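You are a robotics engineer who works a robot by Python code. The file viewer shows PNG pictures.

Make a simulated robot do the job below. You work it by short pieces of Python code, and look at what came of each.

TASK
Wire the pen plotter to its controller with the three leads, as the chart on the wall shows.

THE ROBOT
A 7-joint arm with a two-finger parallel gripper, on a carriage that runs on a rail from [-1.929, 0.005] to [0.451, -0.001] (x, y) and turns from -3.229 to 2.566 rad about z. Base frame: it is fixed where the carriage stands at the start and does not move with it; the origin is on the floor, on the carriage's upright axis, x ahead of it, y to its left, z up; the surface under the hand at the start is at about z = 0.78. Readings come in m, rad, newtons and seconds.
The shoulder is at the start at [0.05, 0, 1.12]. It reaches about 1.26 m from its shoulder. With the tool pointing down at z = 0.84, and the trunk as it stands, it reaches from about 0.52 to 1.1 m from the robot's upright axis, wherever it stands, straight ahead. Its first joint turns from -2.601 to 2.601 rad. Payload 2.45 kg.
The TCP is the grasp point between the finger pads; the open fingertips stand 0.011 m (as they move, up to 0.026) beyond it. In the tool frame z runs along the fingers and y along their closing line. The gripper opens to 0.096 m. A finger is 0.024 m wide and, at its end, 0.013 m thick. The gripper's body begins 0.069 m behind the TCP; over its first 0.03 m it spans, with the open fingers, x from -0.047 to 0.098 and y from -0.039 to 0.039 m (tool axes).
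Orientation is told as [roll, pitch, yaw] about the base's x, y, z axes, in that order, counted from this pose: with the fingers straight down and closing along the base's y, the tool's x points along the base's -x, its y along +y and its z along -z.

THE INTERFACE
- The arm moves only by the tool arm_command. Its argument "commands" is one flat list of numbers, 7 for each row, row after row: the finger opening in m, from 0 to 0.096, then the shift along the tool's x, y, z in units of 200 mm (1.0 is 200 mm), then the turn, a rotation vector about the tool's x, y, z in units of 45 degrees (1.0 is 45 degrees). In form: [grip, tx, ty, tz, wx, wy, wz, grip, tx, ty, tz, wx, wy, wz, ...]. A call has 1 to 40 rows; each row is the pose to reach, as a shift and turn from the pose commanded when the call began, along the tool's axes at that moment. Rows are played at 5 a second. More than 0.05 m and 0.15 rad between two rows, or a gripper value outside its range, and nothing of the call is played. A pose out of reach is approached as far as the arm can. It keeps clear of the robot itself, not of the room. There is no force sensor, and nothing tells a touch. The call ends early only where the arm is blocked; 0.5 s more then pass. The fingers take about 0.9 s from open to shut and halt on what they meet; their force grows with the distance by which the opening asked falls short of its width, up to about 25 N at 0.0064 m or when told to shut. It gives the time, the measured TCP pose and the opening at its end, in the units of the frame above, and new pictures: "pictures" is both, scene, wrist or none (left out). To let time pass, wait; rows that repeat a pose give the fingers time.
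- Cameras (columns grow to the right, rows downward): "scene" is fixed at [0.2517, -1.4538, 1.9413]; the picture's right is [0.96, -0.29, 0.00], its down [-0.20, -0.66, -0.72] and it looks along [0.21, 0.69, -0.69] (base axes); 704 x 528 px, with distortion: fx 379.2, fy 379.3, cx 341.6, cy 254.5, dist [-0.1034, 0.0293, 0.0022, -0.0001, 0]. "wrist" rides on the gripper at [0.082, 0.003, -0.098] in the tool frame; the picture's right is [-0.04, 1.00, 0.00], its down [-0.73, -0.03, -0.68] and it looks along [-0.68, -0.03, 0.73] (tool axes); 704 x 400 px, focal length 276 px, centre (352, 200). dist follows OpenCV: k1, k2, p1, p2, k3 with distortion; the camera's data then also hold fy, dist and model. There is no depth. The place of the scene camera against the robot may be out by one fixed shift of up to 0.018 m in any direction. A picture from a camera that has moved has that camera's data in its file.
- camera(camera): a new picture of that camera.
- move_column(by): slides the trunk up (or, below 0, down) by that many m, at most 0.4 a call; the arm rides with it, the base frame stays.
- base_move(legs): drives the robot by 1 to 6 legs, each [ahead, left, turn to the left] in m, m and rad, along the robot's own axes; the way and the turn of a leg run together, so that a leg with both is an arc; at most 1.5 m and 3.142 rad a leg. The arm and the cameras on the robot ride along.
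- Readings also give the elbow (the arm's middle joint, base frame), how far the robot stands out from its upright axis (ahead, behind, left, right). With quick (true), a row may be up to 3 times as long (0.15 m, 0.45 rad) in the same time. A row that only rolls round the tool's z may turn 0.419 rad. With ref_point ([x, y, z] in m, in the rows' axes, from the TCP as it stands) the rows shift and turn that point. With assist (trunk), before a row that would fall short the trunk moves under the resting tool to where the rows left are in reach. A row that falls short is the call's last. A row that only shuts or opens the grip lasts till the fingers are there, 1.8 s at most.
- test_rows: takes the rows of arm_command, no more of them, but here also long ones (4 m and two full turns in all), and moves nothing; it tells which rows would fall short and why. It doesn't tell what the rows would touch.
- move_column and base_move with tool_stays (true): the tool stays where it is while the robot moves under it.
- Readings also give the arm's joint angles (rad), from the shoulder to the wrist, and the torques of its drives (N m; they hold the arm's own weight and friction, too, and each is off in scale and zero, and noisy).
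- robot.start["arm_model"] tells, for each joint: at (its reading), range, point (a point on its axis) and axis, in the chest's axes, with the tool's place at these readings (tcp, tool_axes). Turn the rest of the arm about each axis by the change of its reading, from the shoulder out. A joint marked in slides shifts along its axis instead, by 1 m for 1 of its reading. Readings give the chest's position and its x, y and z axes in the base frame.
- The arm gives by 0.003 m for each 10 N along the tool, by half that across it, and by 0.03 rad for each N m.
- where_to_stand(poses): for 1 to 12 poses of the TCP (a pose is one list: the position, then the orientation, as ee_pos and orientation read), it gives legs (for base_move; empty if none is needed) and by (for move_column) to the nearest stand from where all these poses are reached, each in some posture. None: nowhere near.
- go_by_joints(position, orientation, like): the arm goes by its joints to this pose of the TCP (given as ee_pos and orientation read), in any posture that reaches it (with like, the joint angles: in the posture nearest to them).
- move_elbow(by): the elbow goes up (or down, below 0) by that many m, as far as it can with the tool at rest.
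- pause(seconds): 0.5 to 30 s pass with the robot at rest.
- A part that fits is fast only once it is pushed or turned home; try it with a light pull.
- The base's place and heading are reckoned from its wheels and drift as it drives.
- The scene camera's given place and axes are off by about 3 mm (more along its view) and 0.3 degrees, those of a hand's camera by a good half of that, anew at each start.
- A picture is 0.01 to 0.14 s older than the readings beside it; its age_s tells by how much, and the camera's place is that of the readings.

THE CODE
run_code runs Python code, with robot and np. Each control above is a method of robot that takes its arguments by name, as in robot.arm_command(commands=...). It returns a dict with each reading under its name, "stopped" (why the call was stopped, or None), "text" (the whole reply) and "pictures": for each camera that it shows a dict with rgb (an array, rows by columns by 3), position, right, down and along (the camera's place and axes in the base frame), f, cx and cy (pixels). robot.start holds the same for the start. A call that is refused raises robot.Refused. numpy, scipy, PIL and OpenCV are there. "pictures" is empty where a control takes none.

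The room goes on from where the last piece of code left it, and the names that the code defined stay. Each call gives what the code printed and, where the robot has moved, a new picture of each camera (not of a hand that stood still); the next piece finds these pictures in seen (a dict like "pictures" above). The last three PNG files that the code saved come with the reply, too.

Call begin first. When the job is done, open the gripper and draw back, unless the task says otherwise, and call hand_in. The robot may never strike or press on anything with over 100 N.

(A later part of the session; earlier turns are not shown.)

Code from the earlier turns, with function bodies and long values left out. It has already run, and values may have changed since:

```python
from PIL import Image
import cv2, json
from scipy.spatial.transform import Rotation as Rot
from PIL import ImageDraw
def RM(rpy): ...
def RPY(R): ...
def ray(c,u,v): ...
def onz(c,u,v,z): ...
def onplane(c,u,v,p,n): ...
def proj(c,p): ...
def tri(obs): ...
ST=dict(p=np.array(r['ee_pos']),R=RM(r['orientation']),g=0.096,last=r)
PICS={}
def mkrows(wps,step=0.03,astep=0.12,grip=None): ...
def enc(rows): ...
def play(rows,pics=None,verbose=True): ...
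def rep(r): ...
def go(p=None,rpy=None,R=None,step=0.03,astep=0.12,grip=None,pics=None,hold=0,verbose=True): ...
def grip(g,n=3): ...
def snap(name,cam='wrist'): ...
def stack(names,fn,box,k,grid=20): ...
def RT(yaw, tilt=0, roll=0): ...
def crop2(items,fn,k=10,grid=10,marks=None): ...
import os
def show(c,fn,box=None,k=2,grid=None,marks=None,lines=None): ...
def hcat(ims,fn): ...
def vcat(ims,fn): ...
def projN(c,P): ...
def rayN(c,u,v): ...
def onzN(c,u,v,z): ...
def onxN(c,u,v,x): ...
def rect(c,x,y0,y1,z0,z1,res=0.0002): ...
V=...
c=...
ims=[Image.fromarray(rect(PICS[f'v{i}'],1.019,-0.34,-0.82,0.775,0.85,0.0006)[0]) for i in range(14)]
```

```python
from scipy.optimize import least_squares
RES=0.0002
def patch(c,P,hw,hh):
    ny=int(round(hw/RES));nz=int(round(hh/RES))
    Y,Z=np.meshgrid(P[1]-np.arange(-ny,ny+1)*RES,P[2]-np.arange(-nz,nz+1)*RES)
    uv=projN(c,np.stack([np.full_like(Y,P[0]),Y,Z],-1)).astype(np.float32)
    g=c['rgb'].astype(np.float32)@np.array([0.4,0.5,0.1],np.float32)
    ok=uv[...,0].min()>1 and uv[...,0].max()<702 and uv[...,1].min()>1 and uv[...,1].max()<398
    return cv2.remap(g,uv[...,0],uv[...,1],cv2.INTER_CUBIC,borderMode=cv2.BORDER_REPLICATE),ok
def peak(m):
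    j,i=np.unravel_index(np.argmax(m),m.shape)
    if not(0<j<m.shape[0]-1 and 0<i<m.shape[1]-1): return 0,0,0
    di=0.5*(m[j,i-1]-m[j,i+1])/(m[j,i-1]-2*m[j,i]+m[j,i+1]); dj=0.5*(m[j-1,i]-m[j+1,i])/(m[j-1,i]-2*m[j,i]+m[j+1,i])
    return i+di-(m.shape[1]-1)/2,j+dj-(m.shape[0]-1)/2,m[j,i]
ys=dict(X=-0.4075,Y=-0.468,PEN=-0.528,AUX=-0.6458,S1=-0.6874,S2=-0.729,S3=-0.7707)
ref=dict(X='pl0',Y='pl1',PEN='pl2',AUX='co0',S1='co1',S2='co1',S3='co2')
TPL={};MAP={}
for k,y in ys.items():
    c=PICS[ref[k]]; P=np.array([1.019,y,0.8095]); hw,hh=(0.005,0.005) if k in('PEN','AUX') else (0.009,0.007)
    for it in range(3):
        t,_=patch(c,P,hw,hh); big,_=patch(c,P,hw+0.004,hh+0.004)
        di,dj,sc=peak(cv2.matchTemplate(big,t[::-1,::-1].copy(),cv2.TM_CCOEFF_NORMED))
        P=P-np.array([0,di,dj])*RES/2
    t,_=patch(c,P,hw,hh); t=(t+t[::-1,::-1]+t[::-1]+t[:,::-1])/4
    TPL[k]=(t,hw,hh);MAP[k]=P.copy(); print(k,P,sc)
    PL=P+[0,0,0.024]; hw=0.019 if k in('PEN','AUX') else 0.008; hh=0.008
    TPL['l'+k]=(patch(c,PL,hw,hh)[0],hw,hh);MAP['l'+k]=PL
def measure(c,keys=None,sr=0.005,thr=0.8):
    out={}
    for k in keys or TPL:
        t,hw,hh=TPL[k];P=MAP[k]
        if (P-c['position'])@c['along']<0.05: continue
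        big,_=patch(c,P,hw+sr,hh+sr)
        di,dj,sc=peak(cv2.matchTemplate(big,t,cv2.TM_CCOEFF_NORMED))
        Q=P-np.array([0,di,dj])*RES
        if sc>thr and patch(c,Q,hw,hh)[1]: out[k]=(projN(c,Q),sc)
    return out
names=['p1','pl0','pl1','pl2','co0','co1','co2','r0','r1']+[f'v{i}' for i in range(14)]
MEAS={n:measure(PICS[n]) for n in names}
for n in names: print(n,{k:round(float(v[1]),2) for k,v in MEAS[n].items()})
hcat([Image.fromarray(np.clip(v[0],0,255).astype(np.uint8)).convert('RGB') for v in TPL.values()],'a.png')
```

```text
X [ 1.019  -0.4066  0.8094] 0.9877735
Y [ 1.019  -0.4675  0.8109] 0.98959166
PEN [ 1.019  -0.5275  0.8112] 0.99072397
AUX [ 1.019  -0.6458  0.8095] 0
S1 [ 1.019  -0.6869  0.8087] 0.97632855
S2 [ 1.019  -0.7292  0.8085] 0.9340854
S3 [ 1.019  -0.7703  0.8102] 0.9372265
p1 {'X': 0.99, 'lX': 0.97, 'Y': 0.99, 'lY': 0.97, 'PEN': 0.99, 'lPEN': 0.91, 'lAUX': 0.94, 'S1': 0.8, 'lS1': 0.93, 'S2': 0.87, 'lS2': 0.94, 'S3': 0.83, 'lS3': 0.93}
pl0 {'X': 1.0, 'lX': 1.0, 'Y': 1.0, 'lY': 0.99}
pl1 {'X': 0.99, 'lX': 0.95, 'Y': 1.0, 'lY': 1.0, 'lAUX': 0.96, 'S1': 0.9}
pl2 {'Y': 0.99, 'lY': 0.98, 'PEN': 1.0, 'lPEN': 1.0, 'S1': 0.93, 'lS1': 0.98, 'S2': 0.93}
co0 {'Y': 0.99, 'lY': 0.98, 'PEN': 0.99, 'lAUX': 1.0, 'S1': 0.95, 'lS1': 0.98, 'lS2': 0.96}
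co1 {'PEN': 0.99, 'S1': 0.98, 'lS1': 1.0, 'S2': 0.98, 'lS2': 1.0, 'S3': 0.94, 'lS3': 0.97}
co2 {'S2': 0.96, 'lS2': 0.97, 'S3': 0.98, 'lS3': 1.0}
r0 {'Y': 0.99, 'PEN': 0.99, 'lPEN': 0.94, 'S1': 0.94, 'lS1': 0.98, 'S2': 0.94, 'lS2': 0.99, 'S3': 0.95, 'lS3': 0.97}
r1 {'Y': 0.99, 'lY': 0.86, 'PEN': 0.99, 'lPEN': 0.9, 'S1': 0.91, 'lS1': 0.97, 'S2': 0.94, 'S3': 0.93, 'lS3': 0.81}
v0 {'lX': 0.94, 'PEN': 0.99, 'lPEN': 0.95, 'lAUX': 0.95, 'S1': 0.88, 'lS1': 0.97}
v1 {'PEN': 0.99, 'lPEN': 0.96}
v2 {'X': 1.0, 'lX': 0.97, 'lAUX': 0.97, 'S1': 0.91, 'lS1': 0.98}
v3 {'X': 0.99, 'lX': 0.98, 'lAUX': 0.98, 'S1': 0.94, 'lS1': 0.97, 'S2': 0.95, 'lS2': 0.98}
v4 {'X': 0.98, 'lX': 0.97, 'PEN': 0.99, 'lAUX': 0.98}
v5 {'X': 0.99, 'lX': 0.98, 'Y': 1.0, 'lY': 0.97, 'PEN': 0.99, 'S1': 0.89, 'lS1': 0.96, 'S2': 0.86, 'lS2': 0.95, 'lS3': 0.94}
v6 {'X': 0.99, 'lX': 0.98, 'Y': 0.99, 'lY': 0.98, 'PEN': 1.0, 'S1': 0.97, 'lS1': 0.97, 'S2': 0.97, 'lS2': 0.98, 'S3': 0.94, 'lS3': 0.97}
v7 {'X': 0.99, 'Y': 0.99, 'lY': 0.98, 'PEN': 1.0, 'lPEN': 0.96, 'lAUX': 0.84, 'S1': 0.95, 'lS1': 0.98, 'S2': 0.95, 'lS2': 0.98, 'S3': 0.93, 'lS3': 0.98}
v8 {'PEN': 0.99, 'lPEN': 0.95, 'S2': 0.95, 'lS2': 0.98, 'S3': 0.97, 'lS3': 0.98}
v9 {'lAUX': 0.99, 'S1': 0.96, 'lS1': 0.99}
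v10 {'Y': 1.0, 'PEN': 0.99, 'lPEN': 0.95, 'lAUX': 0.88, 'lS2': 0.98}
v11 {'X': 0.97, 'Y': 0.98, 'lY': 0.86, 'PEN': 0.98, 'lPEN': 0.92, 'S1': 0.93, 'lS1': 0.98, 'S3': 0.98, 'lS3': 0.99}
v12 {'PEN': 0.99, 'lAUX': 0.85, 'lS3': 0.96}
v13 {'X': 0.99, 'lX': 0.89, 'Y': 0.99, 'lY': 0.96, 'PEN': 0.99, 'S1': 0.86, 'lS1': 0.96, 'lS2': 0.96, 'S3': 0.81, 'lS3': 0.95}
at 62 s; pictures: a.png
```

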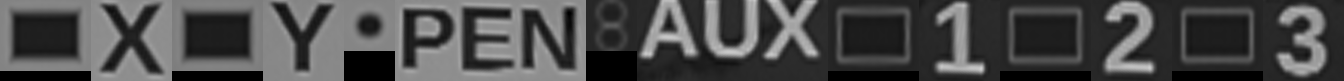

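```python
k='AUX';c=PICS['co0'];P=onxN(c,380,205.25,1.019);hw=hh=0.005
for it in range(3):
    t,_=patch(c,P,hw,hh); big,_=patch(c,P,hw+0.004,hh+0.004)
    di,dj,sc=peak(cv2.matchTemplate(big,t[::-1,::-1].copy(),cv2.TM_CCOEFF_NORMED)); P=P-np.array([0,di,dj])*RES/2
print(P,sc)
t,_=patch(c,P,hw,hh); t=(t+t[::-1,::-1]+t[::-1]+t[:,::-1])/4
TPL[k]=(t,hw,hh);MAP[k]=P.copy()
PL=P+[0,0,0.024];TPL['lAUX']=(patch(c,PL,0.019,0.008)[0],0.019,0.008);MAP['lAUX']=PL
def CM(c):
    M=np.stack([c['right'],c['down'],c['along']],1); U,_,Vt=np.linalg.svd(M); return U@Vt
def mk(c,p,M):
    d=dict(c); d['position']=p; d['right'],d['down'],d['along']=M[:,0],M[:,1],M[:,2]; return d
def corr(c,he,d=np.zeros(6)):
    M=CM(c); p=c['position']+M@he[:3]+d[:3]; M2=Rot.from_rotvec(d[3:]).as_matrix()@M@Rot.from_rotvec(he[3:]).as_matrix()
    return mk(c,p,M2)
keys=list(TPL)
def BA(MEAS):
    nm=list(MEAS)
    def un(x): return x[:6],x[6:6+3*len(keys)].reshape(-1,3),x[6+3*len(keys):].reshape(-1,6)
    def f(x):
        he,P,D=un(x); r=[he[:3]/0.002,he[3:]/0.003]
        for n,d in zip(nm,D):
            c=corr(PICS[n],he,d); r+=[d[:3]/0.001,d[3:]/0.002]
            for k,(uv,sc) in MEAS[n].items():
                if sc>0.9: r.append((projN(c,P[keys.index(k)])-uv)/0.15)
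        for k in ys: r.append([(P[keys.index(k)][0]-P[keys.index('l'+k)][0])/0.0003])
        return np.concatenate(r)
    x0=np.concatenate([np.zeros(6),np.concatenate([MAP[k] for k in keys]),np.zeros(6*len(nm))])
    sol=least_squares(f,x0,loss='soft_l1',f_scale=2,x_scale=0.001)
    he,P,D=un(sol.x); J=sol.jac; sd=np.sqrt(np.diag(np.linalg.inv(J.T@J)))
    print('he',he*1000,'sd',sd[:6]*1000,'rms',np.sqrt(np.mean(sol.fun**2)))
    return he,dict(zip(keys,P)),dict(zip(nm,D))
MEAS={n:measure(PICS[n]) for n in names}
HE,M2,DD=BA(MEAS); MAP.update(M2)
MEAS={n:measure(corr(PICS[n],HE,DD[n]),sr=0.002) for n in names}
HE,M2,DD=BA(MEAS); MAP.update(M2)
for k in keys: print(k,MAP[k])
for n in names:
    c=corr(PICS[n],HE,DD[n]); e=[projN(c,MAP[k])-uv for k,(uv,sc) in MEAS[n].items() if sc>0.9]
    print(n,np.round(DD[n]*1000,1),len(e),np.round(np.sqrt(np.mean(np.square(e))),2))
```

```text
[ 1.019  -0.6455  0.8121] 0.96817786
he [-0.6056  0.6441 -0.1481 -1.6803  3.3401 -0.974 ] sd [1.1244 1.391  1.4336 1.8922 1.7453 1.6004] rms 0.3337754668714224
he [-0.6052  0.6365 -0.133  -1.6707  3.3388 -0.9715] sd [1.1243 1.3898 1.4325 1.8927 1.7451 1.6   ] rms 0.3324477906407403
X [ 1.0203 -0.4078  0.8108]
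lX [ 1.0206 -0.4078  0.8346]
Y [ 1.0203 -0.4677  0.8107]
lY [ 1.0206 -0.4678  0.8344]
PEN [ 1.0203 -0.5277  0.8107]
lPEN [ 1.0205 -0.5279  0.8345]
AUX [ 1.0202 -0.6447  0.8105]
lAUX [ 1.0204 -0.6447  0.8346]
S1 [ 1.0201 -0.6867  0.8105]
lS1 [ 1.0204 -0.6867  0.834 ]
S2 [ 1.0201 -0.7288  0.8104]
lS2 [ 1.0203 -0.7289  0.8339]
S3 [ 1.02   -0.7708  0.8104]
lS3 [ 1.0202 -0.7708  0.8344]
p1 [ 0.   0.6  0.6  1.8 -0.8 -0.5] 10 0.05
pl0 [ 0.4 -1.1  0.8 -0.3 -0.6 -0.2] 5 0.01
pl1 [ 0.4 -0.2 -0.7 -0.1 -0.2  0.2] 6 0.04
pl2 [ 0.2 -0.3 -0.7  1.6 -0.  -0.7] 8 0.04
co0 [-0.3  0.6 -1.  -0.5  0.6  1.1] 8 0.04
co1 [ 1.2  0.3  0.   0.4 -1.1 -0. ] 7 0.03
co2 [-0.3 -0.3  0.3  0.5  0.1 -0.8] 5 0.03
r0 [-0.1 -0.1 -0.1 -0.6 -0.  -0.5] 9 0.04
r1 [ 0.8  0.9  0.1 -0.  -0.9  0.6] 6 0.07
v0 [ 0.7  0.3 -0.5  0.1 -0.3  0.3] 6 0.04
v1 [-0.1  0.1 -0.3 -0.1  0.1  0.4] 3 0.01
v2 [ 0.6 -0.  -0.1 -1.   0.2  0.6] 6 0.03
v3 [-0.2  0.4 -0.9 -0.3  0.7 -0.2] 8 0.05
v4 [-0.4  0.1  1.  -0.2 -0.3  0.5] 5 0.02
v5 [-0.1 -0.  -0.1  1.4  0.4  1.2] 8 0.02
v6 [-0.7  0.3  0.1 -0.2  0.4  0.9] 11 0.03
v7 [-0.4 -0.6  0.1 -0.8  0.7 -0.1] 12 0.04
v8 [-0.6 -0.5 -0.  -0.1  0.   0.2] 6 0.02
v9 [ 0.4  0.4 -0.4 -0.1 -0.2  0.1] 4 0.04
v10 [-0.6 -1.   0.7 -0.2 -0.2 -0.1] 5 0.03
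v11 [ 0.4  0.  -0.5 -1.  -0.1 -0.2] 8 0.01
v12 [-0.3 -0.2  1.1 -0.  -0.4 -1.3] 3 0.02
v13 [-0.9  0.2  0.6  0.8  0.2 -0.3] 7 0.03
at 62 s; pictures: none, as the robot has not moved
```

```python
def loc(c,verbose=True,keys_=None,thr=0.9):
    c0=corr(c,HE); m=measure(c0,keys_,thr=thr)
    if not m:
        if verbose: print('loc: no features')
        c0['n']=0; return c0
    def f(d):
        cc=corr(c,HE,d)
        return np.concatenate([d[:3]/0.0007,d[3:]/0.001]+[(projN(cc,MAP[k])-uv)/0.07 for k,(uv,sc) in m.items()])
    sol=least_squares(f,np.zeros(6),loss='soft_l1',f_scale=2,x_scale=0.001)
    cc=corr(c,HE,sol.x); cc['n']=len(m)
    e=[np.linalg.norm(projN(cc,MAP[k])-uv) for k,(uv,sc) in m.items()]
    if verbose: print('loc',np.round(sol.x*1000,1),list(m),'max e',np.round(max(e),2))
    return cc
LOC={n:corr(PICS[n],HE,DD[n]) for n in names}
for n in ['co1','co2','v8','v9','v10','v6','r0']:
    im,yy,zz=rect(LOC[n],1.0201,-0.64,-0.785,0.775,0.79,0.0001)
    g=im.astype(float)[...,0]; out=[]
    for j in range(0,g.shape[1]-100,200):
        pr=g[:,j:j+100].mean(1); d=np.gradient(pr); out.append(round(zz[np.argmax(d)],4))
    print(n,out)
def rectz(c,z,x0,x1,y0,y1,res=0.0001):
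    X,Y=np.meshgrid(np.arange(x1,x0,-res),np.arange(y1,y0,-res),indexing='ij')
    uv=projN(c,np.stack([X,Y,np.full_like(X,z)],-1)).astype(np.float32)
    return Image.fromarray(cv2.remap(c['rgb'],uv[...,0],uv[...,1],cv2.INTER_CUBIC))
LOC['tb']=loc(PICS['tb'])
ims=[rectz(LOC[n],0.795,0.92,0.955,-0.825,-0.76) for n in ['co2','v9','r0','tb','v11','v10']]
vcat(ims[:3],'/tmp/1.png');vcat(ims[3:],'/tmp/2.png');hcat([Image.open('/tmp/1.png'),Image.open('/tmp/2.png')],'a.png')
os.remove('/tmp/1.png');os.remove('/tmp/2.png')
```

```text
co1 [np.float64(0.7836), np.float64(0.7836), np.float64(0.7837), np.float64(0.7837), np.float64(0.7836), np.float64(0.7839), np.float64(0.7837)]
co2 [np.float64(0.7835), np.float64(0.7778), np.float64(0.7821), np.float64(0.7836), np.float64(0.7833), np.float64(0.7835), np.float64(0.7835)]
v8 [np.float64(0.7825), np.float64(0.7836), np.float64(0.7776), np.float64(0.7837), np.float64(0.7835), np.float64(0.7832), np.float64(0.7832)]
v9 [np.float64(0.7835), np.float64(0.7836), np.float64(0.7837), np.float64(0.7838), np.float64(0.7899), np.float64(0.784), np.float64(0.7831)]
v10 [np.float64(0.7826), np.float64(0.7769), np.float64(0.7836), np.float64(0.7824), np.float64(0.7824), np.float64(0.784), np.float64(0.7773)]
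v6 [np.float64(0.7797), np.float64(0.783), np.float64(0.783), np.float64(0.7829), np.float64(0.7828), np.float64(0.783), np.float64(0.7828)]
r0 [np.float64(0.7829), np.float64(0.7829), np.float64(0.783), np.float64(0.7831), np.float64(0.7828), np.float64(0.783), np.float64(0.7827)]
loc [ 1.4 -0.7 -0.6 -0.3 -0.  -0.5] ['lS2'] max e 0.01
at 62 s; pictures: a.png
```

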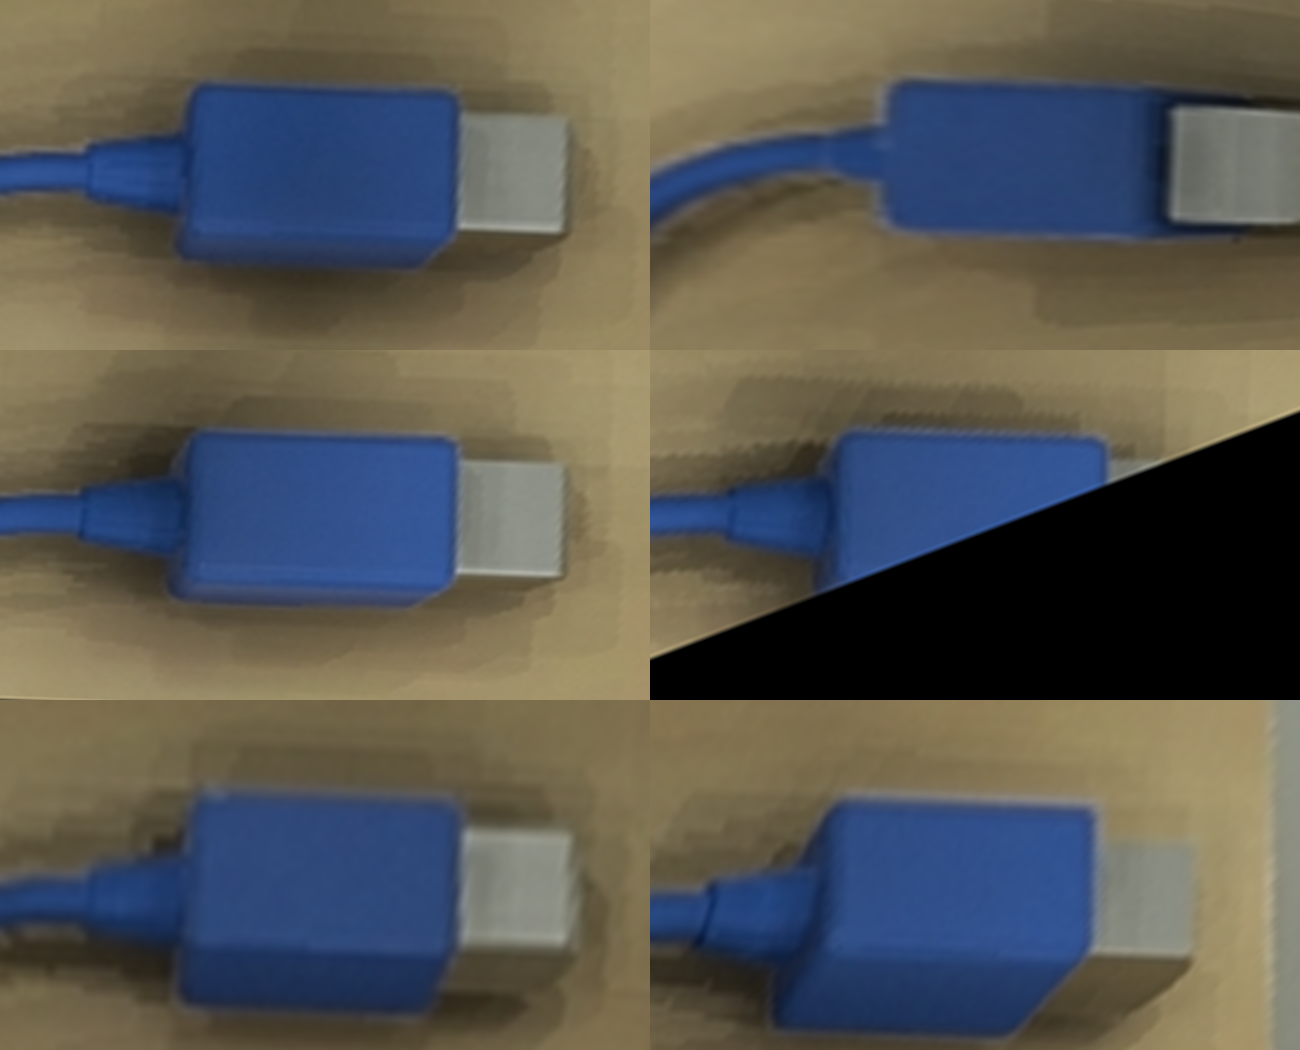

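```python
from scipy.spatial import ConvexHull
from scipy.ndimage import map_coordinates, gaussian_filter1d
DIM=dict(usb=dict(L=0.0275,W=0.016,H=0.012,r=0.0015,tl=0.012,tw=0.012,th=0.007),
         pin=dict(L=0.026,W=0.013,H=0.012,r=0.0015,tl=0.014,tw=0.0035,th=0.0035))
# plug frame: origin at centre of body's front face, x to the tip, z up
def body_edges(D,cam_l,n=7):
    # silhouette samples (3D points in plug frame, tangent) of a rounded box seen from cam_l
    c=np.array([-D['L']/2,0,0]); h=np.array([D['L'],D['W'],D['H']])/2-D['r']; out=[]
    for a in range(3):
        b,e=(a+1)%3,(a+2)%3
        for sb in(-1,1):
            for se in(-1,1):
                m=c.copy(); m[b]+=sb*h[b]; m[e]+=se*h[e]
                v=cam_l-m; vb,ve=v[b]*sb,v[e]*se
                if vb*ve>=0: continue
                nn=np.zeros(3); nn[b]=sb*abs(ve); nn[e]=se*abs(vb); nn/=np.linalg.norm(nn)
                t=np.zeros(3);t[a]=1
                for s_ in np.linspace(-0.85,0.85,n if a else n+4):
                    out.append((m+t*h[a]*s_+nn*D['r'],t,nn,('b',a,sb,se)))
    return out
def tip_edges(D,cam_l,kind,n=6):
    out=[];z=D['th']/2
    if kind=='usb':
        for s_ in np.linspace(-0.7,0.7,n):
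            out.append((np.array([D['tl'],s_*D['tw']/2,z]),np.array([0,1.,0]),np.array([1.,0,0]),('t',1)))
        for sg in(-1,1):
            for x in np.linspace(0.0045,D['tl']-0.0015,n):
                out.append((np.array([x,sg*D['tw']/2,z]),np.array([1.,0,0]),np.array([0,sg,0.]),('t',0)))
    else:
        for sg in(-1,1):
            for x in np.linspace(0.006,D['tl']-0.003,n):
                v=cam_l-[x,0,0]; nn=np.array([0,v[2],-v[1]]); nn*=sg/np.linalg.norm(nn)
                out.append((np.array([x,0,0])+nn*D['tw']/2,np.array([1.,0,0]),nn,('t',0)))
    return out
def chroma(c,col):
    im=c['rgb'].astype(float);R,G,B=im[...,0],im[...,1],im[...,2]
    return dict(blue=B-(R+G)/2,red=R-(G+B)/2-0.5*(G-B),green=G-(R+B)/2-0.3*(R-B))[col]
def edge_obs(c,p,Rp,D,kind,col,sr=3,filt=None):
    cam_l=Rp.T@(c['position']-p); S=chroma(c,col); im=c['rgb'].astype(float); obs=[]
    ts=np.arange(-sr-1.5,sr+1.51,0.125)
    for idx,(q,t,nn,tag) in enumerate(body_edges(D,cam_l)+tip_edges(D,cam_l,kind)):
        if filt and not filt(q,tag): continue
        if tag[0]=='b' and q[0]<-D['L']+0.003 and abs(q[1])<0.0052: continue
        P=p+Rp@q; uv=projN(c,P); tt=projN(c,P+Rp@t*1e-4)-uv; tt/=np.linalg.norm(tt); n2=np.array([tt[1],-tt[0]])
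        if n2@(projN(c,P+Rp@nn*1e-4)-uv)<0: n2=-n2
        if not(5<uv[0]<698 and 5<uv[1]<394): continue
        pts=uv+ts[:,None]*n2
        def samp(A): return np.mean([map_coordinates(A,[pts[:,1]+o*tt[1],pts[:,0]+o*tt[0]],order=1) for o in(-0.7,0,0.7)],0)
        if tag[0]=='b': g=-gaussian_filter1d(samp(S),6,order=1)*8
        else: g=np.sqrt(sum((gaussian_filter1d(samp(im[...,k]),5,order=1)*8)**2 for k in range(3)))
        g2=np.where(abs(ts)<=sr,g,-1e9); j=np.argmax(g2)
        if g[j]<5 or abs(ts[j])>sr-0.2: continue
        dj=0.5*(g[j-1]-g[j+1])/(g[j-1]-2*g[j]+g[j+1])
        obs.append((idx,uv+n2*(ts[j]+dj*0.125),n2,tag))
    return obs
def edge_res(c,p,Rp,D,kind,obs,cam_l0):
    E=body_edges(D,cam_l0)+tip_edges(D,cam_l0,kind)
    if not obs: return np.zeros(0)
    Q=np.array([E[o[0]][0] for o in obs]); uv=projN(c,p+Q@Rp.T)
    return np.sum((uv-np.array([o[1] for o in obs]))*np.array([o[2] for o in obs]),1)
def RP(yaw,pitch=0,roll=0): return Rot.from_euler('xyz',[roll,pitch,yaw]).as_matrix()
def wire(c,p,Rp,D,kind):
    cam_l=Rp.T@(c['position']-p); L=[]
    for q,t,nn,tag in body_edges(D,cam_l)+tip_edges(D,cam_l,kind):
        L.append((projN(c,p+Rp@(q-t*0.0005)),projN(c,p+Rp@(q+t*0.0005)),(255,255,0)))
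    return L
def multifit(cs,p,yaw,kind,col,free=(),its=(3,2,1.5),zsig=1):
    D=dict(DIM[kind]); x=np.array(list(p)+[yaw]+[D[k] for k in free]); z0=p[2]
    for sr in its:
        D.update(zip(free,x[4:])); Rp=RP(x[3])
        O=[edge_obs(c,x[:3],Rp,D,kind,col,sr) for c in cs]; CL=[Rp.T@(c['position']-x[:3]) for c in cs]
        def f(y):
            D2=dict(D);D2.update(zip(free,y[4:]))
            return np.concatenate([edge_res(c,y[:3],RP(y[3]),D2,kind,o,cl)/0.2 for c,o,cl in zip(cs,O,CL)]+[[(y[2]-z0)/zsig]])
        sol=least_squares(f,x,loss='cauchy',x_scale=0.001); x=sol.x
    D.update(zip(free,x[4:]))
    return x[:3],x[3],D,np.median(abs(sol.fun))*0.2,len(sol.fun)
cs=[LOC[n] for n in ['co2','co1','v9','r0','r1','v10','v13','v12']]
p,yw,D,e,n=multifit(cs,[0.9393,-0.8058,0.7867],-np.pi/2-0.02,'usb','blue',free=('L','W','H','tl','tw','th'))
print(p,yw,{k:round(v*1000,2) for k,v in D.items()},e,n)
ims=[]
for c in cs:
    u,v=projN(c,p+RP(yw)@[-0.008,0,0]); ims.append(show(c,None,(int(u)-50,int(v)-25,int(u)+50,int(v)+25),7,lines=wire(c,p,RP(yw),D,'usb')))
def grid_(ims,nc,fn):
    w=max(i.width for i in ims);h=max(i.height for i in ims);I=Image.new('RGB',(w*nc,h*(-(-len(ims)//nc))))
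    for j,i in enumerate(ims): I.paste(i,(j%nc*w,j//nc*h))
    I.save(fn)
grid_(ims,2,'a.png')
```

```text
[ 0.9394 -0.8067  0.7868] -1.6014153580144974 {'L': np.float64(27.31), 'W': np.float64(15.59), 'H': np.float64(12.55), 'r': 1.5, 'tl': np.float64(11.45), 'tw': np.float64(11.82), 'th': np.float64(7.45)} 0.09816638225236912 492
at 62 s; pictures: a.png
```

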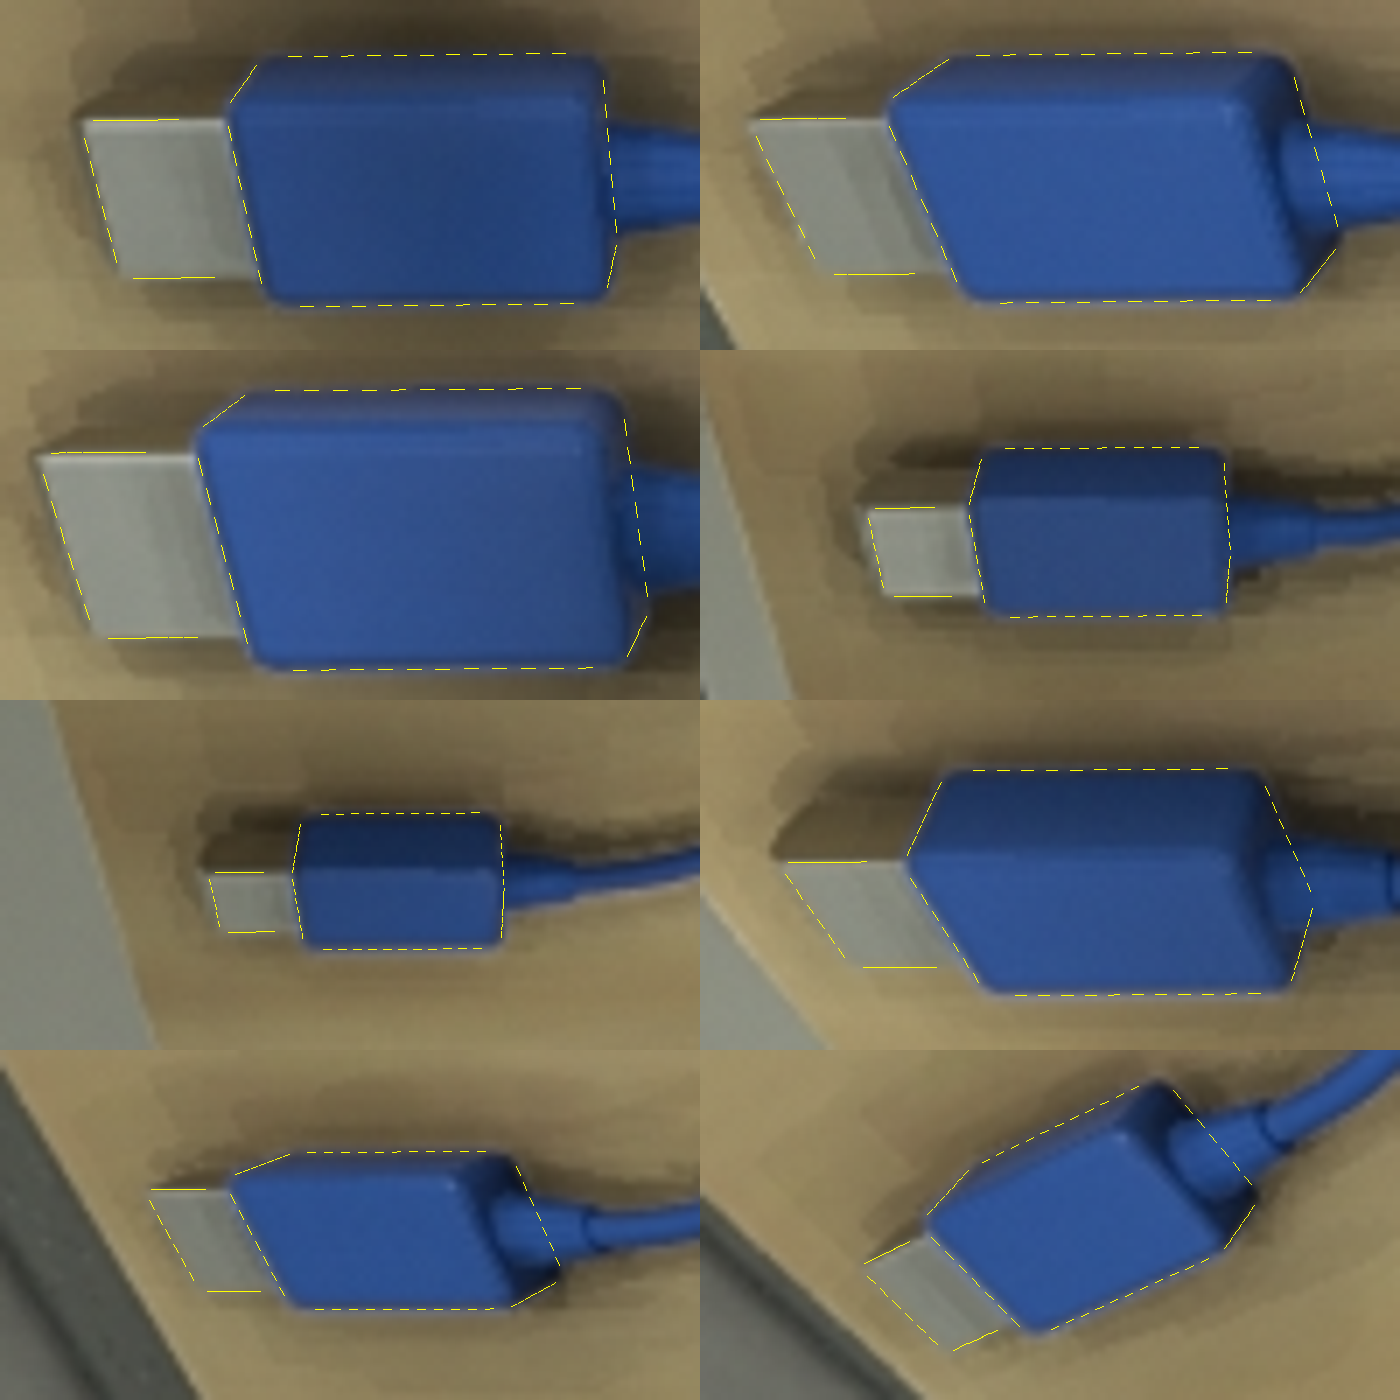

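```python
DIM['usb'].update(D)
for n in ['l0','lb','lb3','tr']: LOC[n]=corr(PICS[n],HE)
PLUG={('blue','R'):(p,yw)}
def initp(n,uv_front,uv_back):
    a=onzN(LOC[n],*uv_front,0.793);b=onzN(LOC[n],*uv_back,0.793); d=a-b; a[2]=0.7868
    return a,np.arctan2(d[1],d[0])
jobs=[('blue','L','usb',('lb',(351,152),(351,114)),['lb','lb3','p1','v0','v3','v4'],()),
('red','R','usb',('r1',(291,127),(330,127)),['r1','tr','r0','v10'],('L','W','H','tl','tw','th')),
('red','L','usb',('l0',(345.5,168),(346,138)),['l0','lb3','v3'],()),
('green','R','pin',('r1',(293,53),(339,51)),['r1','tr'],('L','W','H','tw')),
('green','L','pin',('lb3',(596,162),(617,126)),['lb3','lb'],())]
ims=[]
for col,sd,kind,ini,ns,free in jobs:
    a,y0=initp(*ini); cs=[LOC[n] for n in ns]
    p,yw,D,e,n=multifit(cs,a,y0,kind,col,free=free,its=(4,3,2,1.5),zsig=0.0003)
    if col=='green': DIM['pin'].update(D)
    PLUG[col,sd]=(p,yw); print(col,sd,p,round(yw,3),{k:round(float(v)*1000,2) for k,v in D.items()},round(e,2),n)
    for c in cs[:2]:
        u,v=projN(c,p+RP(yw)@[-0.008,0,0]); ims.append(show(c,None,(int(u)-40,int(v)-40,int(u)+40,int(v)+40),5,lines=wire(c,p,RP(yw),D,kind)))
grid_(ims,4,'a.png')
show(PICS['v13'],'b.png',(290,120,420,240),9,10)
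```

```text
blue L [ 0.9564 -0.3069  0.7868] 1.54 {'L': 27.31, 'W': 15.59, 'H': 12.55, 'r': 1.5, 'tl': 11.45, 'tw': 11.82, 'th': 7.45} 0.18 372
Traceback (most recent call last):
  File "code17", line 16, in <module>
    p,yw,D,e,n=multifit(cs,a,y0,kind,col,free=free,its=(4,3,2,1.5),zsig=0.0003)
               ~~~~~~~~^^^^^^^^^^^^^^^^^^^^^^^^^^^^^^^^^^^^^^^^^^^^^^^^^^^^^^^^
  File "code16", line 76, in multifit
    sol=least_squares(f,x,loss='cauchy',x_scale=0.001); x=sol.x
  File "code16", line 75, in f
    return np.concatenate([edge_res(c,y[:3],RP(y[3]),D2,kind,o,cl)/0.2 for c,o,cl in zip(cs,O,CL)]+[[(y[2]-z0)/zsig]])
                           ~~~~~~~~^^^^^^^^^^^^^^^^^^^^^^^^^^^^^^^
  File "code16", line 60, in edge_res
    Q=np.array([E[o[0]][0] for o in obs]); uv=projN(c,p+Q@Rp.T)
                ~^^^^^^
IndexError: list index out of range
at 62 s; pictures: none, as the robot has not moved
```

```python
def body_edges(D,cam_l,n=7,D0=None):
    D0=D0 or D
    c=np.array([-D['L']/2,0,0]); h=np.array([D['L'],D['W'],D['H']])/2-D['r']; out=[]
    c0=np.array([-D0['L']/2,0,0]); h0=np.array([D0['L'],D0['W'],D0['H']])/2-D0['r']
    for a in range(3):
        b,e=(a+1)%3,(a+2)%3
        for sb in(-1,1):
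            for se in(-1,1):
                m=c.copy(); m[b]+=sb*h[b]; m[e]+=se*h[e]
                m0=c0.copy(); m0[b]+=sb*h0[b]; m0[e]+=se*h0[e]
                v=cam_l-m0; vb,ve=v[b]*sb,v[e]*se
                if vb*ve>=0: continue
                nn=np.zeros(3); nn[b]=sb*abs(ve); nn[e]=se*abs(vb); nn/=np.linalg.norm(nn)
                t=np.zeros(3);t[a]=1
                for s_ in np.linspace(-0.85,0.85,n if a else n+4):
                    out.append((m+t*h[a]*s_+nn*D['r'],t,nn,('b',a,sb,se)))
    return out
def edge_res(c,p,Rp,D,kind,obs,cam_l0,D0=None):
    if not obs: return np.zeros(0)
    E=body_edges(D,cam_l0,D0=D0)+tip_edges(D,cam_l0,kind)
    Q=np.array([E[o[0]][0] for o in obs]); uv=projN(c,p+Q@Rp.T)
    return np.sum((uv-np.array([o[1] for o in obs]))*np.array([o[2] for o in obs]),1)
def multifit(cs,p,yaw,kind,col,free=(),its=(3,2,1.5),zsig=1):
    D=dict(DIM[kind]); x=np.array(list(p)+[yaw]+[D[k] for k in free]); z0=p[2]
    for sr in its:
        D.update(zip(free,x[4:])); Rp=RP(x[3])
        O=[edge_obs(c,x[:3],Rp,D,kind,col,sr) for c in cs]; CL=[Rp.T@(c['position']-x[:3]) for c in cs]
        def f(y):
            D2=dict(D);D2.update(zip(free,y[4:]))
            return np.concatenate([edge_res(c,y[:3],RP(y[3]),D2,kind,o,cl,D)/0.2 for c,o,cl in zip(cs,O,CL)]+[[(y[2]-z0)/zsig]])
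        sol=least_squares(f,x,loss='cauchy',x_scale=0.001); x=sol.x
    D.update(zip(free,x[4:]))
    return x[:3],x[3],D,np.median(abs(sol.fun))*0.2,len(sol.fun)
ims=[]
for col,sd,kind,ini,ns,free in jobs:
    a,y0=initp(*ini); cs=[LOC[n] for n in ns]
    p,yw,D,e,n=multifit(cs,a,y0,kind,col,free=free,its=(4,3,2,1.5),zsig=0.0001)
    if col=='green': DIM['pin'].update(D)
    PLUG[col,sd]=(p,yw); print(col,sd,p,round(yw,3),{k:round(float(v)*1000,2) for k,v in D.items()},round(e,2),n)
    for c in cs[:2]:
        u,v=projN(c,p+RP(yw)@[-0.008,0,0]); ims.append(show(c,None,(int(u)-40,int(v)-40,int(u)+40,int(v)+40),5,lines=wire(c,p,RP(yw),D,kind)))
grid_(ims,4,'a.png')
show(PICS['v13'],'b.png',(290,120,420,240),9,10)
```

```text
blue L [ 0.9564 -0.3069  0.7868] 1.54 {'L': 27.31, 'W': 15.59, 'H': 12.55, 'r': 1.5, 'tl': 11.45, 'tw': 11.82, 'th': 7.45} 0.18 372
red R [ 0.843  -0.804   0.7871] -1.633 {'L': 27.23, 'W': 15.58, 'H': 12.46, 'r': 1.5, 'tl': 11.61, 'tw': 11.73, 'th': 6.73} 0.09 147
red L [ 0.8768 -0.3042  0.7855] 1.505 {'L': 27.31, 'W': 15.59, 'H': 12.55, 'r': 1.5, 'tl': 11.45, 'tw': 11.82, 'th': 7.45} 0.14 126
green R [ 0.7953 -0.7931  0.7882] -1.551 {'L': 15.18, 'W': 12.17, 'H': 13.31, 'r': 1.5, 'tl': 14.0, 'tw': 3.33, 'th': 3.5} 0.12 94
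green L [ 0.7805 -0.2899  0.7821] 1.605 {'L': 15.18, 'W': 12.17, 'H': 13.31, 'r': 1.5, 'tl': 14.0, 'tw': 3.33, 'th': 3.5} 0.1 89
at 62 s; pictures: a.png, b.png
```

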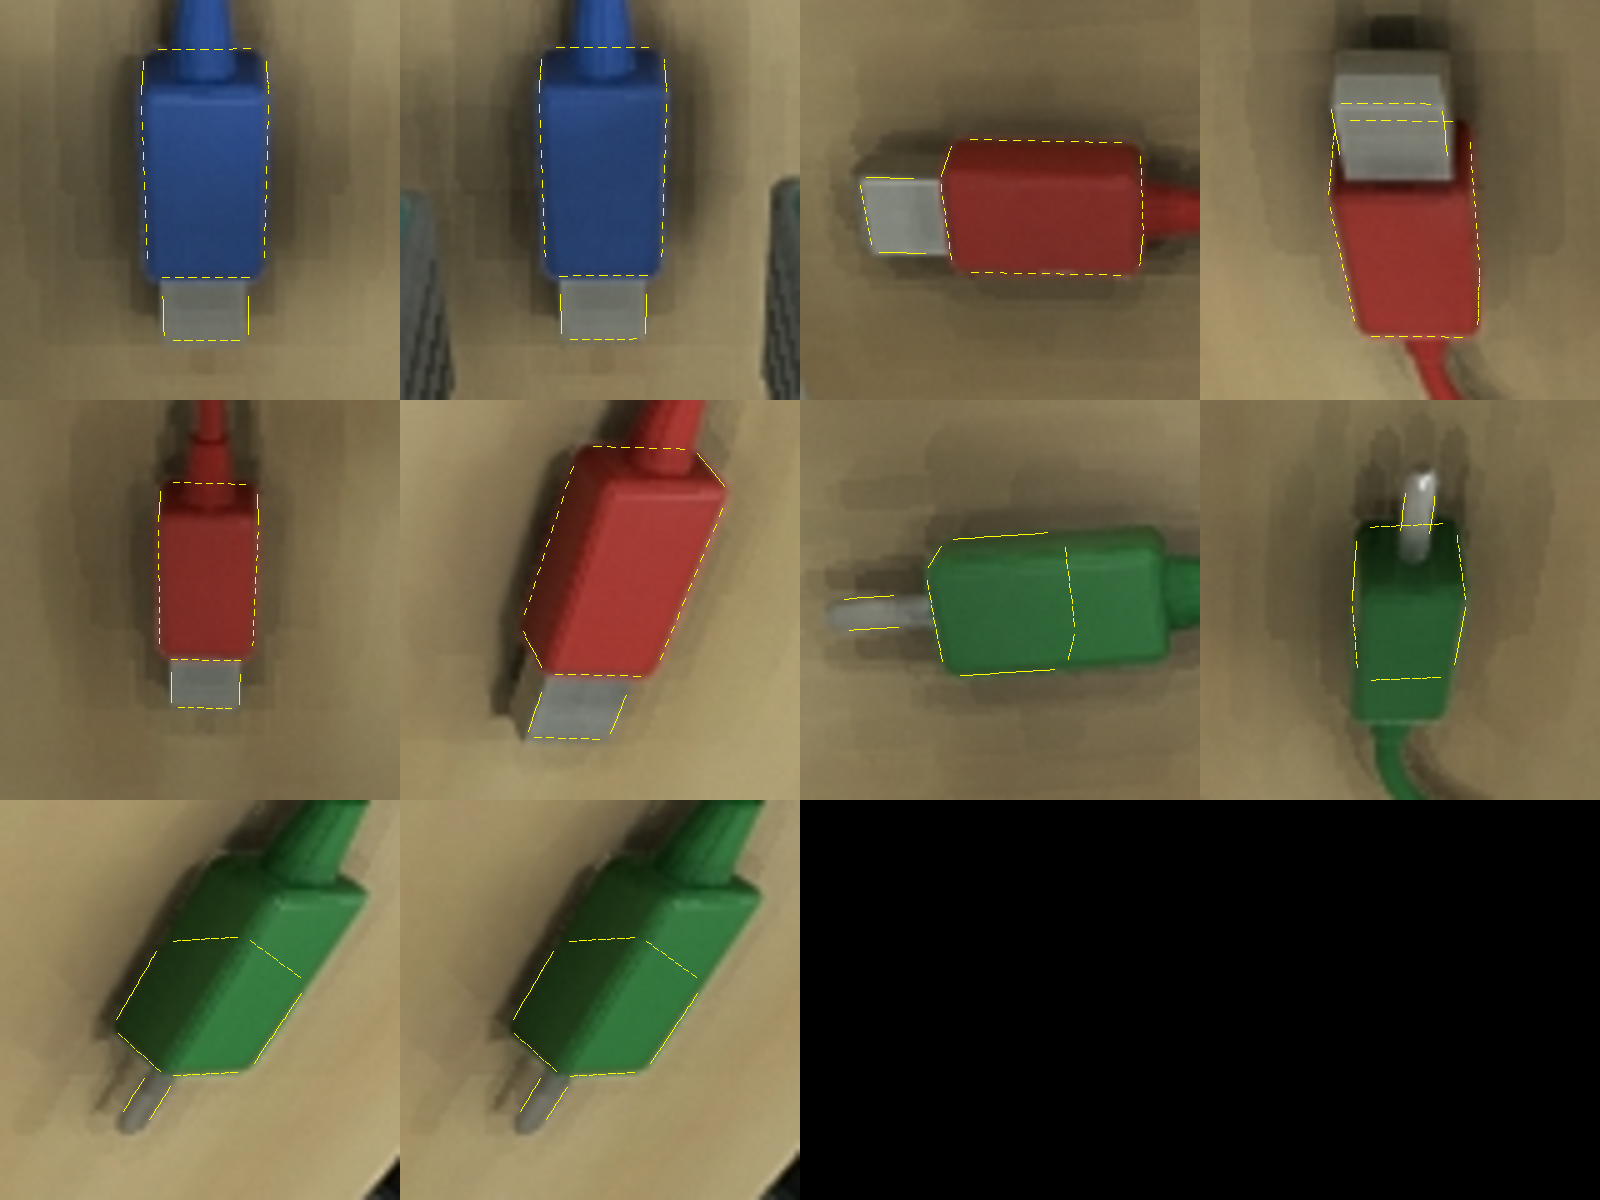

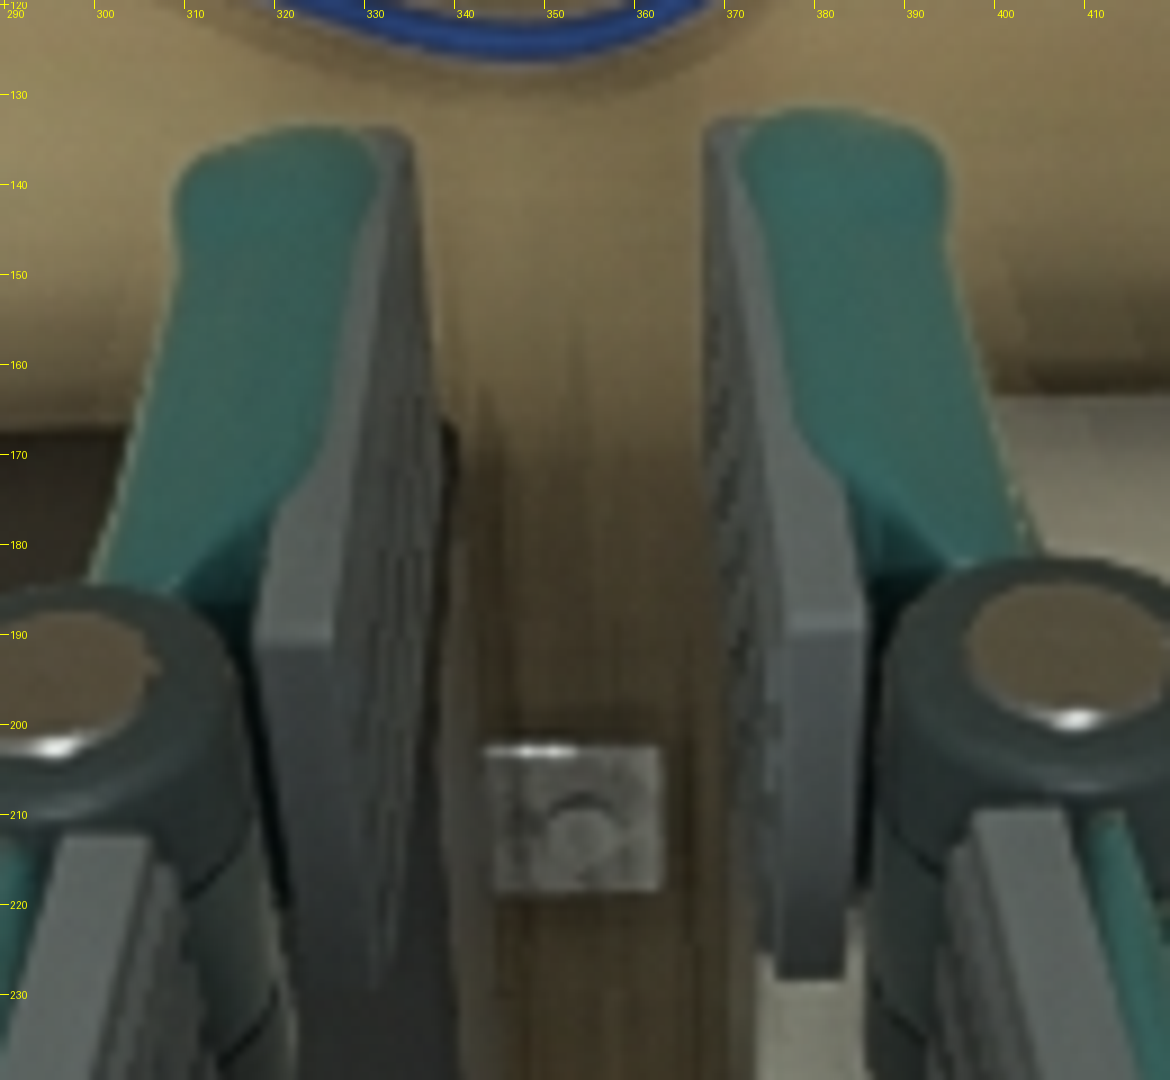

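```python
DIM['pin'].update(L=0.0273,W=0.0122,H=0.0125,tw=0.0035)
ps=[];Ms=[]
for n in names+['l0','lb','lb3','tr','tb']:
    c=PICS[n];cc=corr(c,HE); ps.append(c['R'].T@(cc['position']-c['tcp'])); Ms.append(c['R'].T@CM(cc))
TCp=np.mean(ps,0); TCM=Rot.from_matrix(np.array(Ms)).mean().as_matrix(); print(TCp,np.std(ps,0)); print(TCM)
CT=mk(PICS['v13'],TCp,TCM)
for uv in [(335.5,133.5),(367.7,132.7),(326.5,191),(376.7,189.5)]:
    print(uv,onxN(CT,*uv,0.012),onxN(CT,*uv,0.011))
for uv in [(260.3,193.5),(447.3,188.5)]: print(onxN(CT,*uv,-0.012))
for uv in [(247,153.3),(457.3,146.5)]: print(onxN(CT,*uv,0.012))
```

```text
[ 0.0811  0.0022 -0.0994] [0.0007 0.001  0.001 ]
[[-0.0369 -0.7324 -0.6798]
 [ 0.9993 -0.0279 -0.0242]
 [-0.0012 -0.6803  0.733 ]]
(335.5, 133.5) [ 0.012  -0.0082  0.0237] [ 0.011  -0.0084  0.0255]
(367.7, 132.7) [0.012  0.0078 0.0234] [0.011  0.0079 0.0252]
(326.5, 191) [ 0.012  -0.0099 -0.0198] [ 0.011  -0.01   -0.0186]
(376.7, 189.5) [ 0.012   0.0093 -0.0197] [ 0.011   0.0094 -0.0186]
[-0.012  -0.0484  0.0074]
[-0.012   0.0476  0.0072]
[ 0.012  -0.0484  0.0083]
[0.012  0.0476 0.0083]
at 62 s; pictures: none, as the robot has not moved
```

```python
ZP=0.7868; BACK=0.0165; ZG=0.8077
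def fit1(c,p,ang,kind,col,sig,p0=None,a0=None,its=(4,3,2,1.5),filt=None):
    # ang=(yaw,pitch,roll); sig = prior sigmas on x,y,z,yaw,pitch,roll
    D=DIM[kind]; x=np.array(list(p)+list(ang),float); x0=np.array(list(p if p0 is None else p0)+list(ang if a0 is None else a0)); sig=np.array(sig)
    for sr in its:
        Rp=RP(*x[3:]); o=edge_obs(c,x[:3],Rp,D,kind,col,sr,filt); cl=Rp.T@(c['position']-x[:3])
        f=lambda y: np.concatenate([np.arcsinh(edge_res(c,y[:3],RP(*y[3:]),D,kind,o,cl)/0.25)*0.6,(y-x0)/sig])
        sol=least_squares(f,x,x_scale=0.001); x=sol.x
    e=edge_res(c,x[:3],RP(*x[3:]),D,kind,o,cl)
    return x[:3],x[3:],np.median(abs(e)),len(e)
def tcp_of(c):
    R=CM(c)@TCM.T; return c['position']-R@TCp,R
def viewfit(c,p,ang,kind,k=8,hw=45,hh=55):
    u,v=projN(c,p+RP(*ang)@[-0.008,0,0]); box=(int(u)-hw,int(v)-hh,int(u)+hw,int(v)+hh)
    return show(c,None,box,k,10,lines=wire(c,p,RP(*ang),DIM[kind],kind))
def look(col,sd,kind,name='h',zs=0.0007):
    p,yw=PLUG[col,sd]; c=corr(snap(name),HE)
    p1,a1,e,n=fit1(c,p,(yw,0,0),kind,col,[0.01,0.01,zs,0.2,0.002,0.002])
    t,R=tcp_of(c); loc_=R.T@(p1-t)
    print('plug',p1,'yaw',round(a1[0],4),'e',round(e,2),n,'| tcp(cam)',t,'ee',c['tcp'],'cmd',ST['p'],'| plug in tool mm',np.round(loc_*1000,2),'tool rpy',RPY(R))
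    return c,p1,a1
grip(0.034)
p,yw=PLUG['blue','R']; t=p-BACK*np.array([np.cos(yw),np.sin(yw),0])
go([t[0],t[1],0.89],R=RT(yw),verbose=False)
go([t[0],t[1],0.83],hold=3)
c,p1,a1=look('blue','R','usb'); viewfit(c,p1,a1,'usb').save('a.png')
c,p1,a1=look('blue','R','usb',zs=0.01)
```

```text
t 62.9 pos [0.9494, -0.6022, 0.9201] ori [-0.005, 0.094, -0.003] g 0.0339 err mm [-0.6 -2.2  0.1] mrad [-5. -6. -3.] tq [0.46, 38.6, 1.09, 0.92, -0.08, 0.05, -0.1]
t 67.3 pos [0.9397, -0.792, 0.8308] ori [0.003, -0.001, -1.6] g 0.0339 err mm [-0.2 -1.8  0.8] mrad [-1. -3.  1.] tq [0.49, 44.69, -1.69, -2.16, 0.08, 0.13, -0.08]
plug [ 0.9393 -0.8067  0.7875] yaw -1.6032 e 0.12 63 | tcp(cam) [ 0.9405 -0.7924  0.8294] ee [ 0.9397 -0.792   0.8308] cmd [ 0.9399 -0.7902  0.83  ] | plug in tool mm [-14.27  -0.85  41.95] tool rpy [ 0.0024 -0.0012 -1.5996]
plug [ 0.9393 -0.8064  0.7879] yaw -1.6033 e 0.14 63 | tcp(cam) [ 0.9405 -0.7924  0.8294] ee [ 0.9397 -0.792   0.8308] cmd [ 0.9399 -0.7902  0.83  ] | plug in tool mm [-14.    -0.85  41.51] tool rpy [ 0.0024 -0.0012 -1.5996]
at 67 s; pictures: scene, wrist, a.png
```

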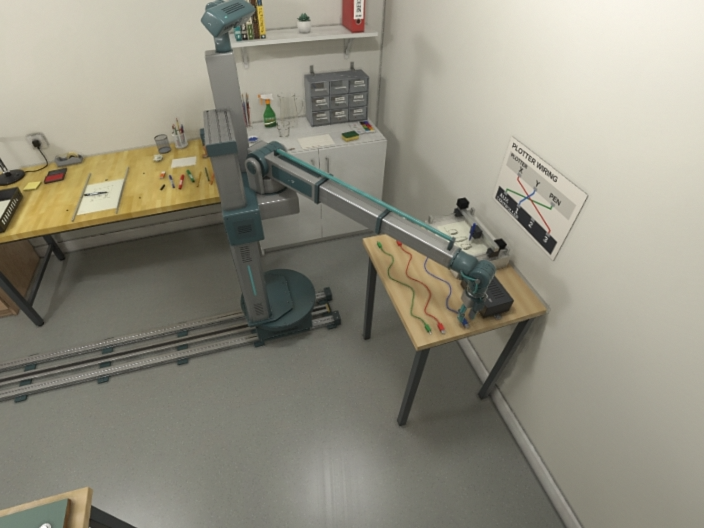

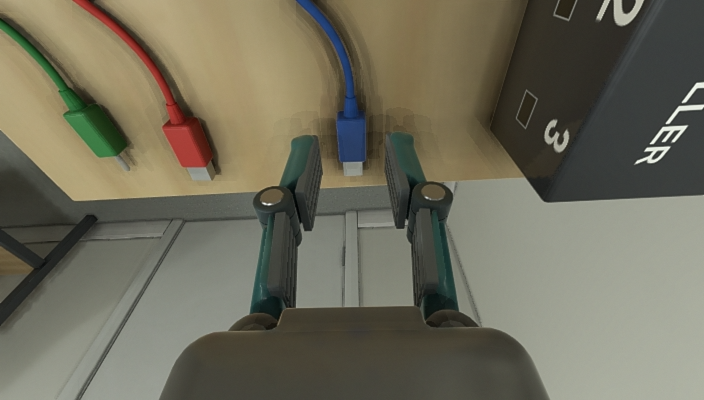

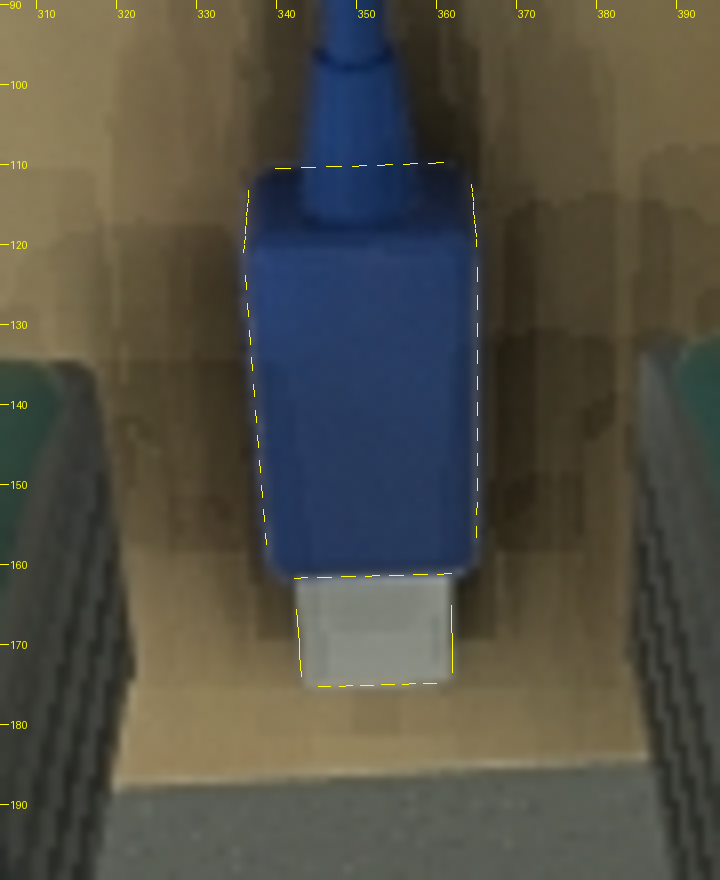

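```python
TG=np.array([-BACK,-0.00025,0.0208])
def intool(c,p1):
    t,R=tcp_of(c); return R.T@(p1-t)
d=np.array([-0.0143,-0.00085,0.0422])-TG
go(ST['p']+ST['R']@(d*[1,1,0.6]),step=0.008,hold=2)
go(ST['p']+ST['R']@(d*[0,0,0.3]),step=0.004,hold=3)
c,p1,a1=look('blue','R','usb'); viewfit(c,p1,a1,'usb').save('a.png')
c,p1,a1=look('blue','R','usb',zs=0.01)
```

```text
t 68.2 pos [0.938, -0.7889, 0.8187] ori [0.003, -0.001, -1.6] g 0.0339 err mm [-1.4 -0.9  1.5] mrad [-1. -3.  1.] tq [0.88, 43.62, -2.16, -2.49, 0.08, 0.18, -0.1]
t 69.3 pos [0.9393, -0.79, 0.8121] ori [0.005, -0.001, -1.6] g 0.0339 err mm [-0.1 -2.   1.4] mrad [-1. -5.  1.] tq [0.55, 44.28, -2.33, -2.67, 0.08, 0.1, -0.07]
plug [ 0.9402 -0.8066  0.7874] yaw -1.6022 e 0.1 63 | tcp(cam) [ 0.9407 -0.7892  0.8115] ee [ 0.9393 -0.79    0.8121] cmd [ 0.9394 -0.788   0.8107] | plug in tool mm [-17.32  -0.11  24.05] tool rpy [ 0.0044 -0.0009 -1.6008]
plug [ 0.9402 -0.8062  0.7878] yaw -1.6022 e 0.09 63 | tcp(cam) [ 0.9407 -0.7892  0.8115] ee [ 0.9393 -0.79    0.8121] cmd [ 0.9394 -0.788   0.8107] | plug in tool mm [-16.99  -0.1   23.64] tool rpy [ 0.0044 -0.0009 -1.6008]
at 69 s; pictures: scene, wrist, a.png
```

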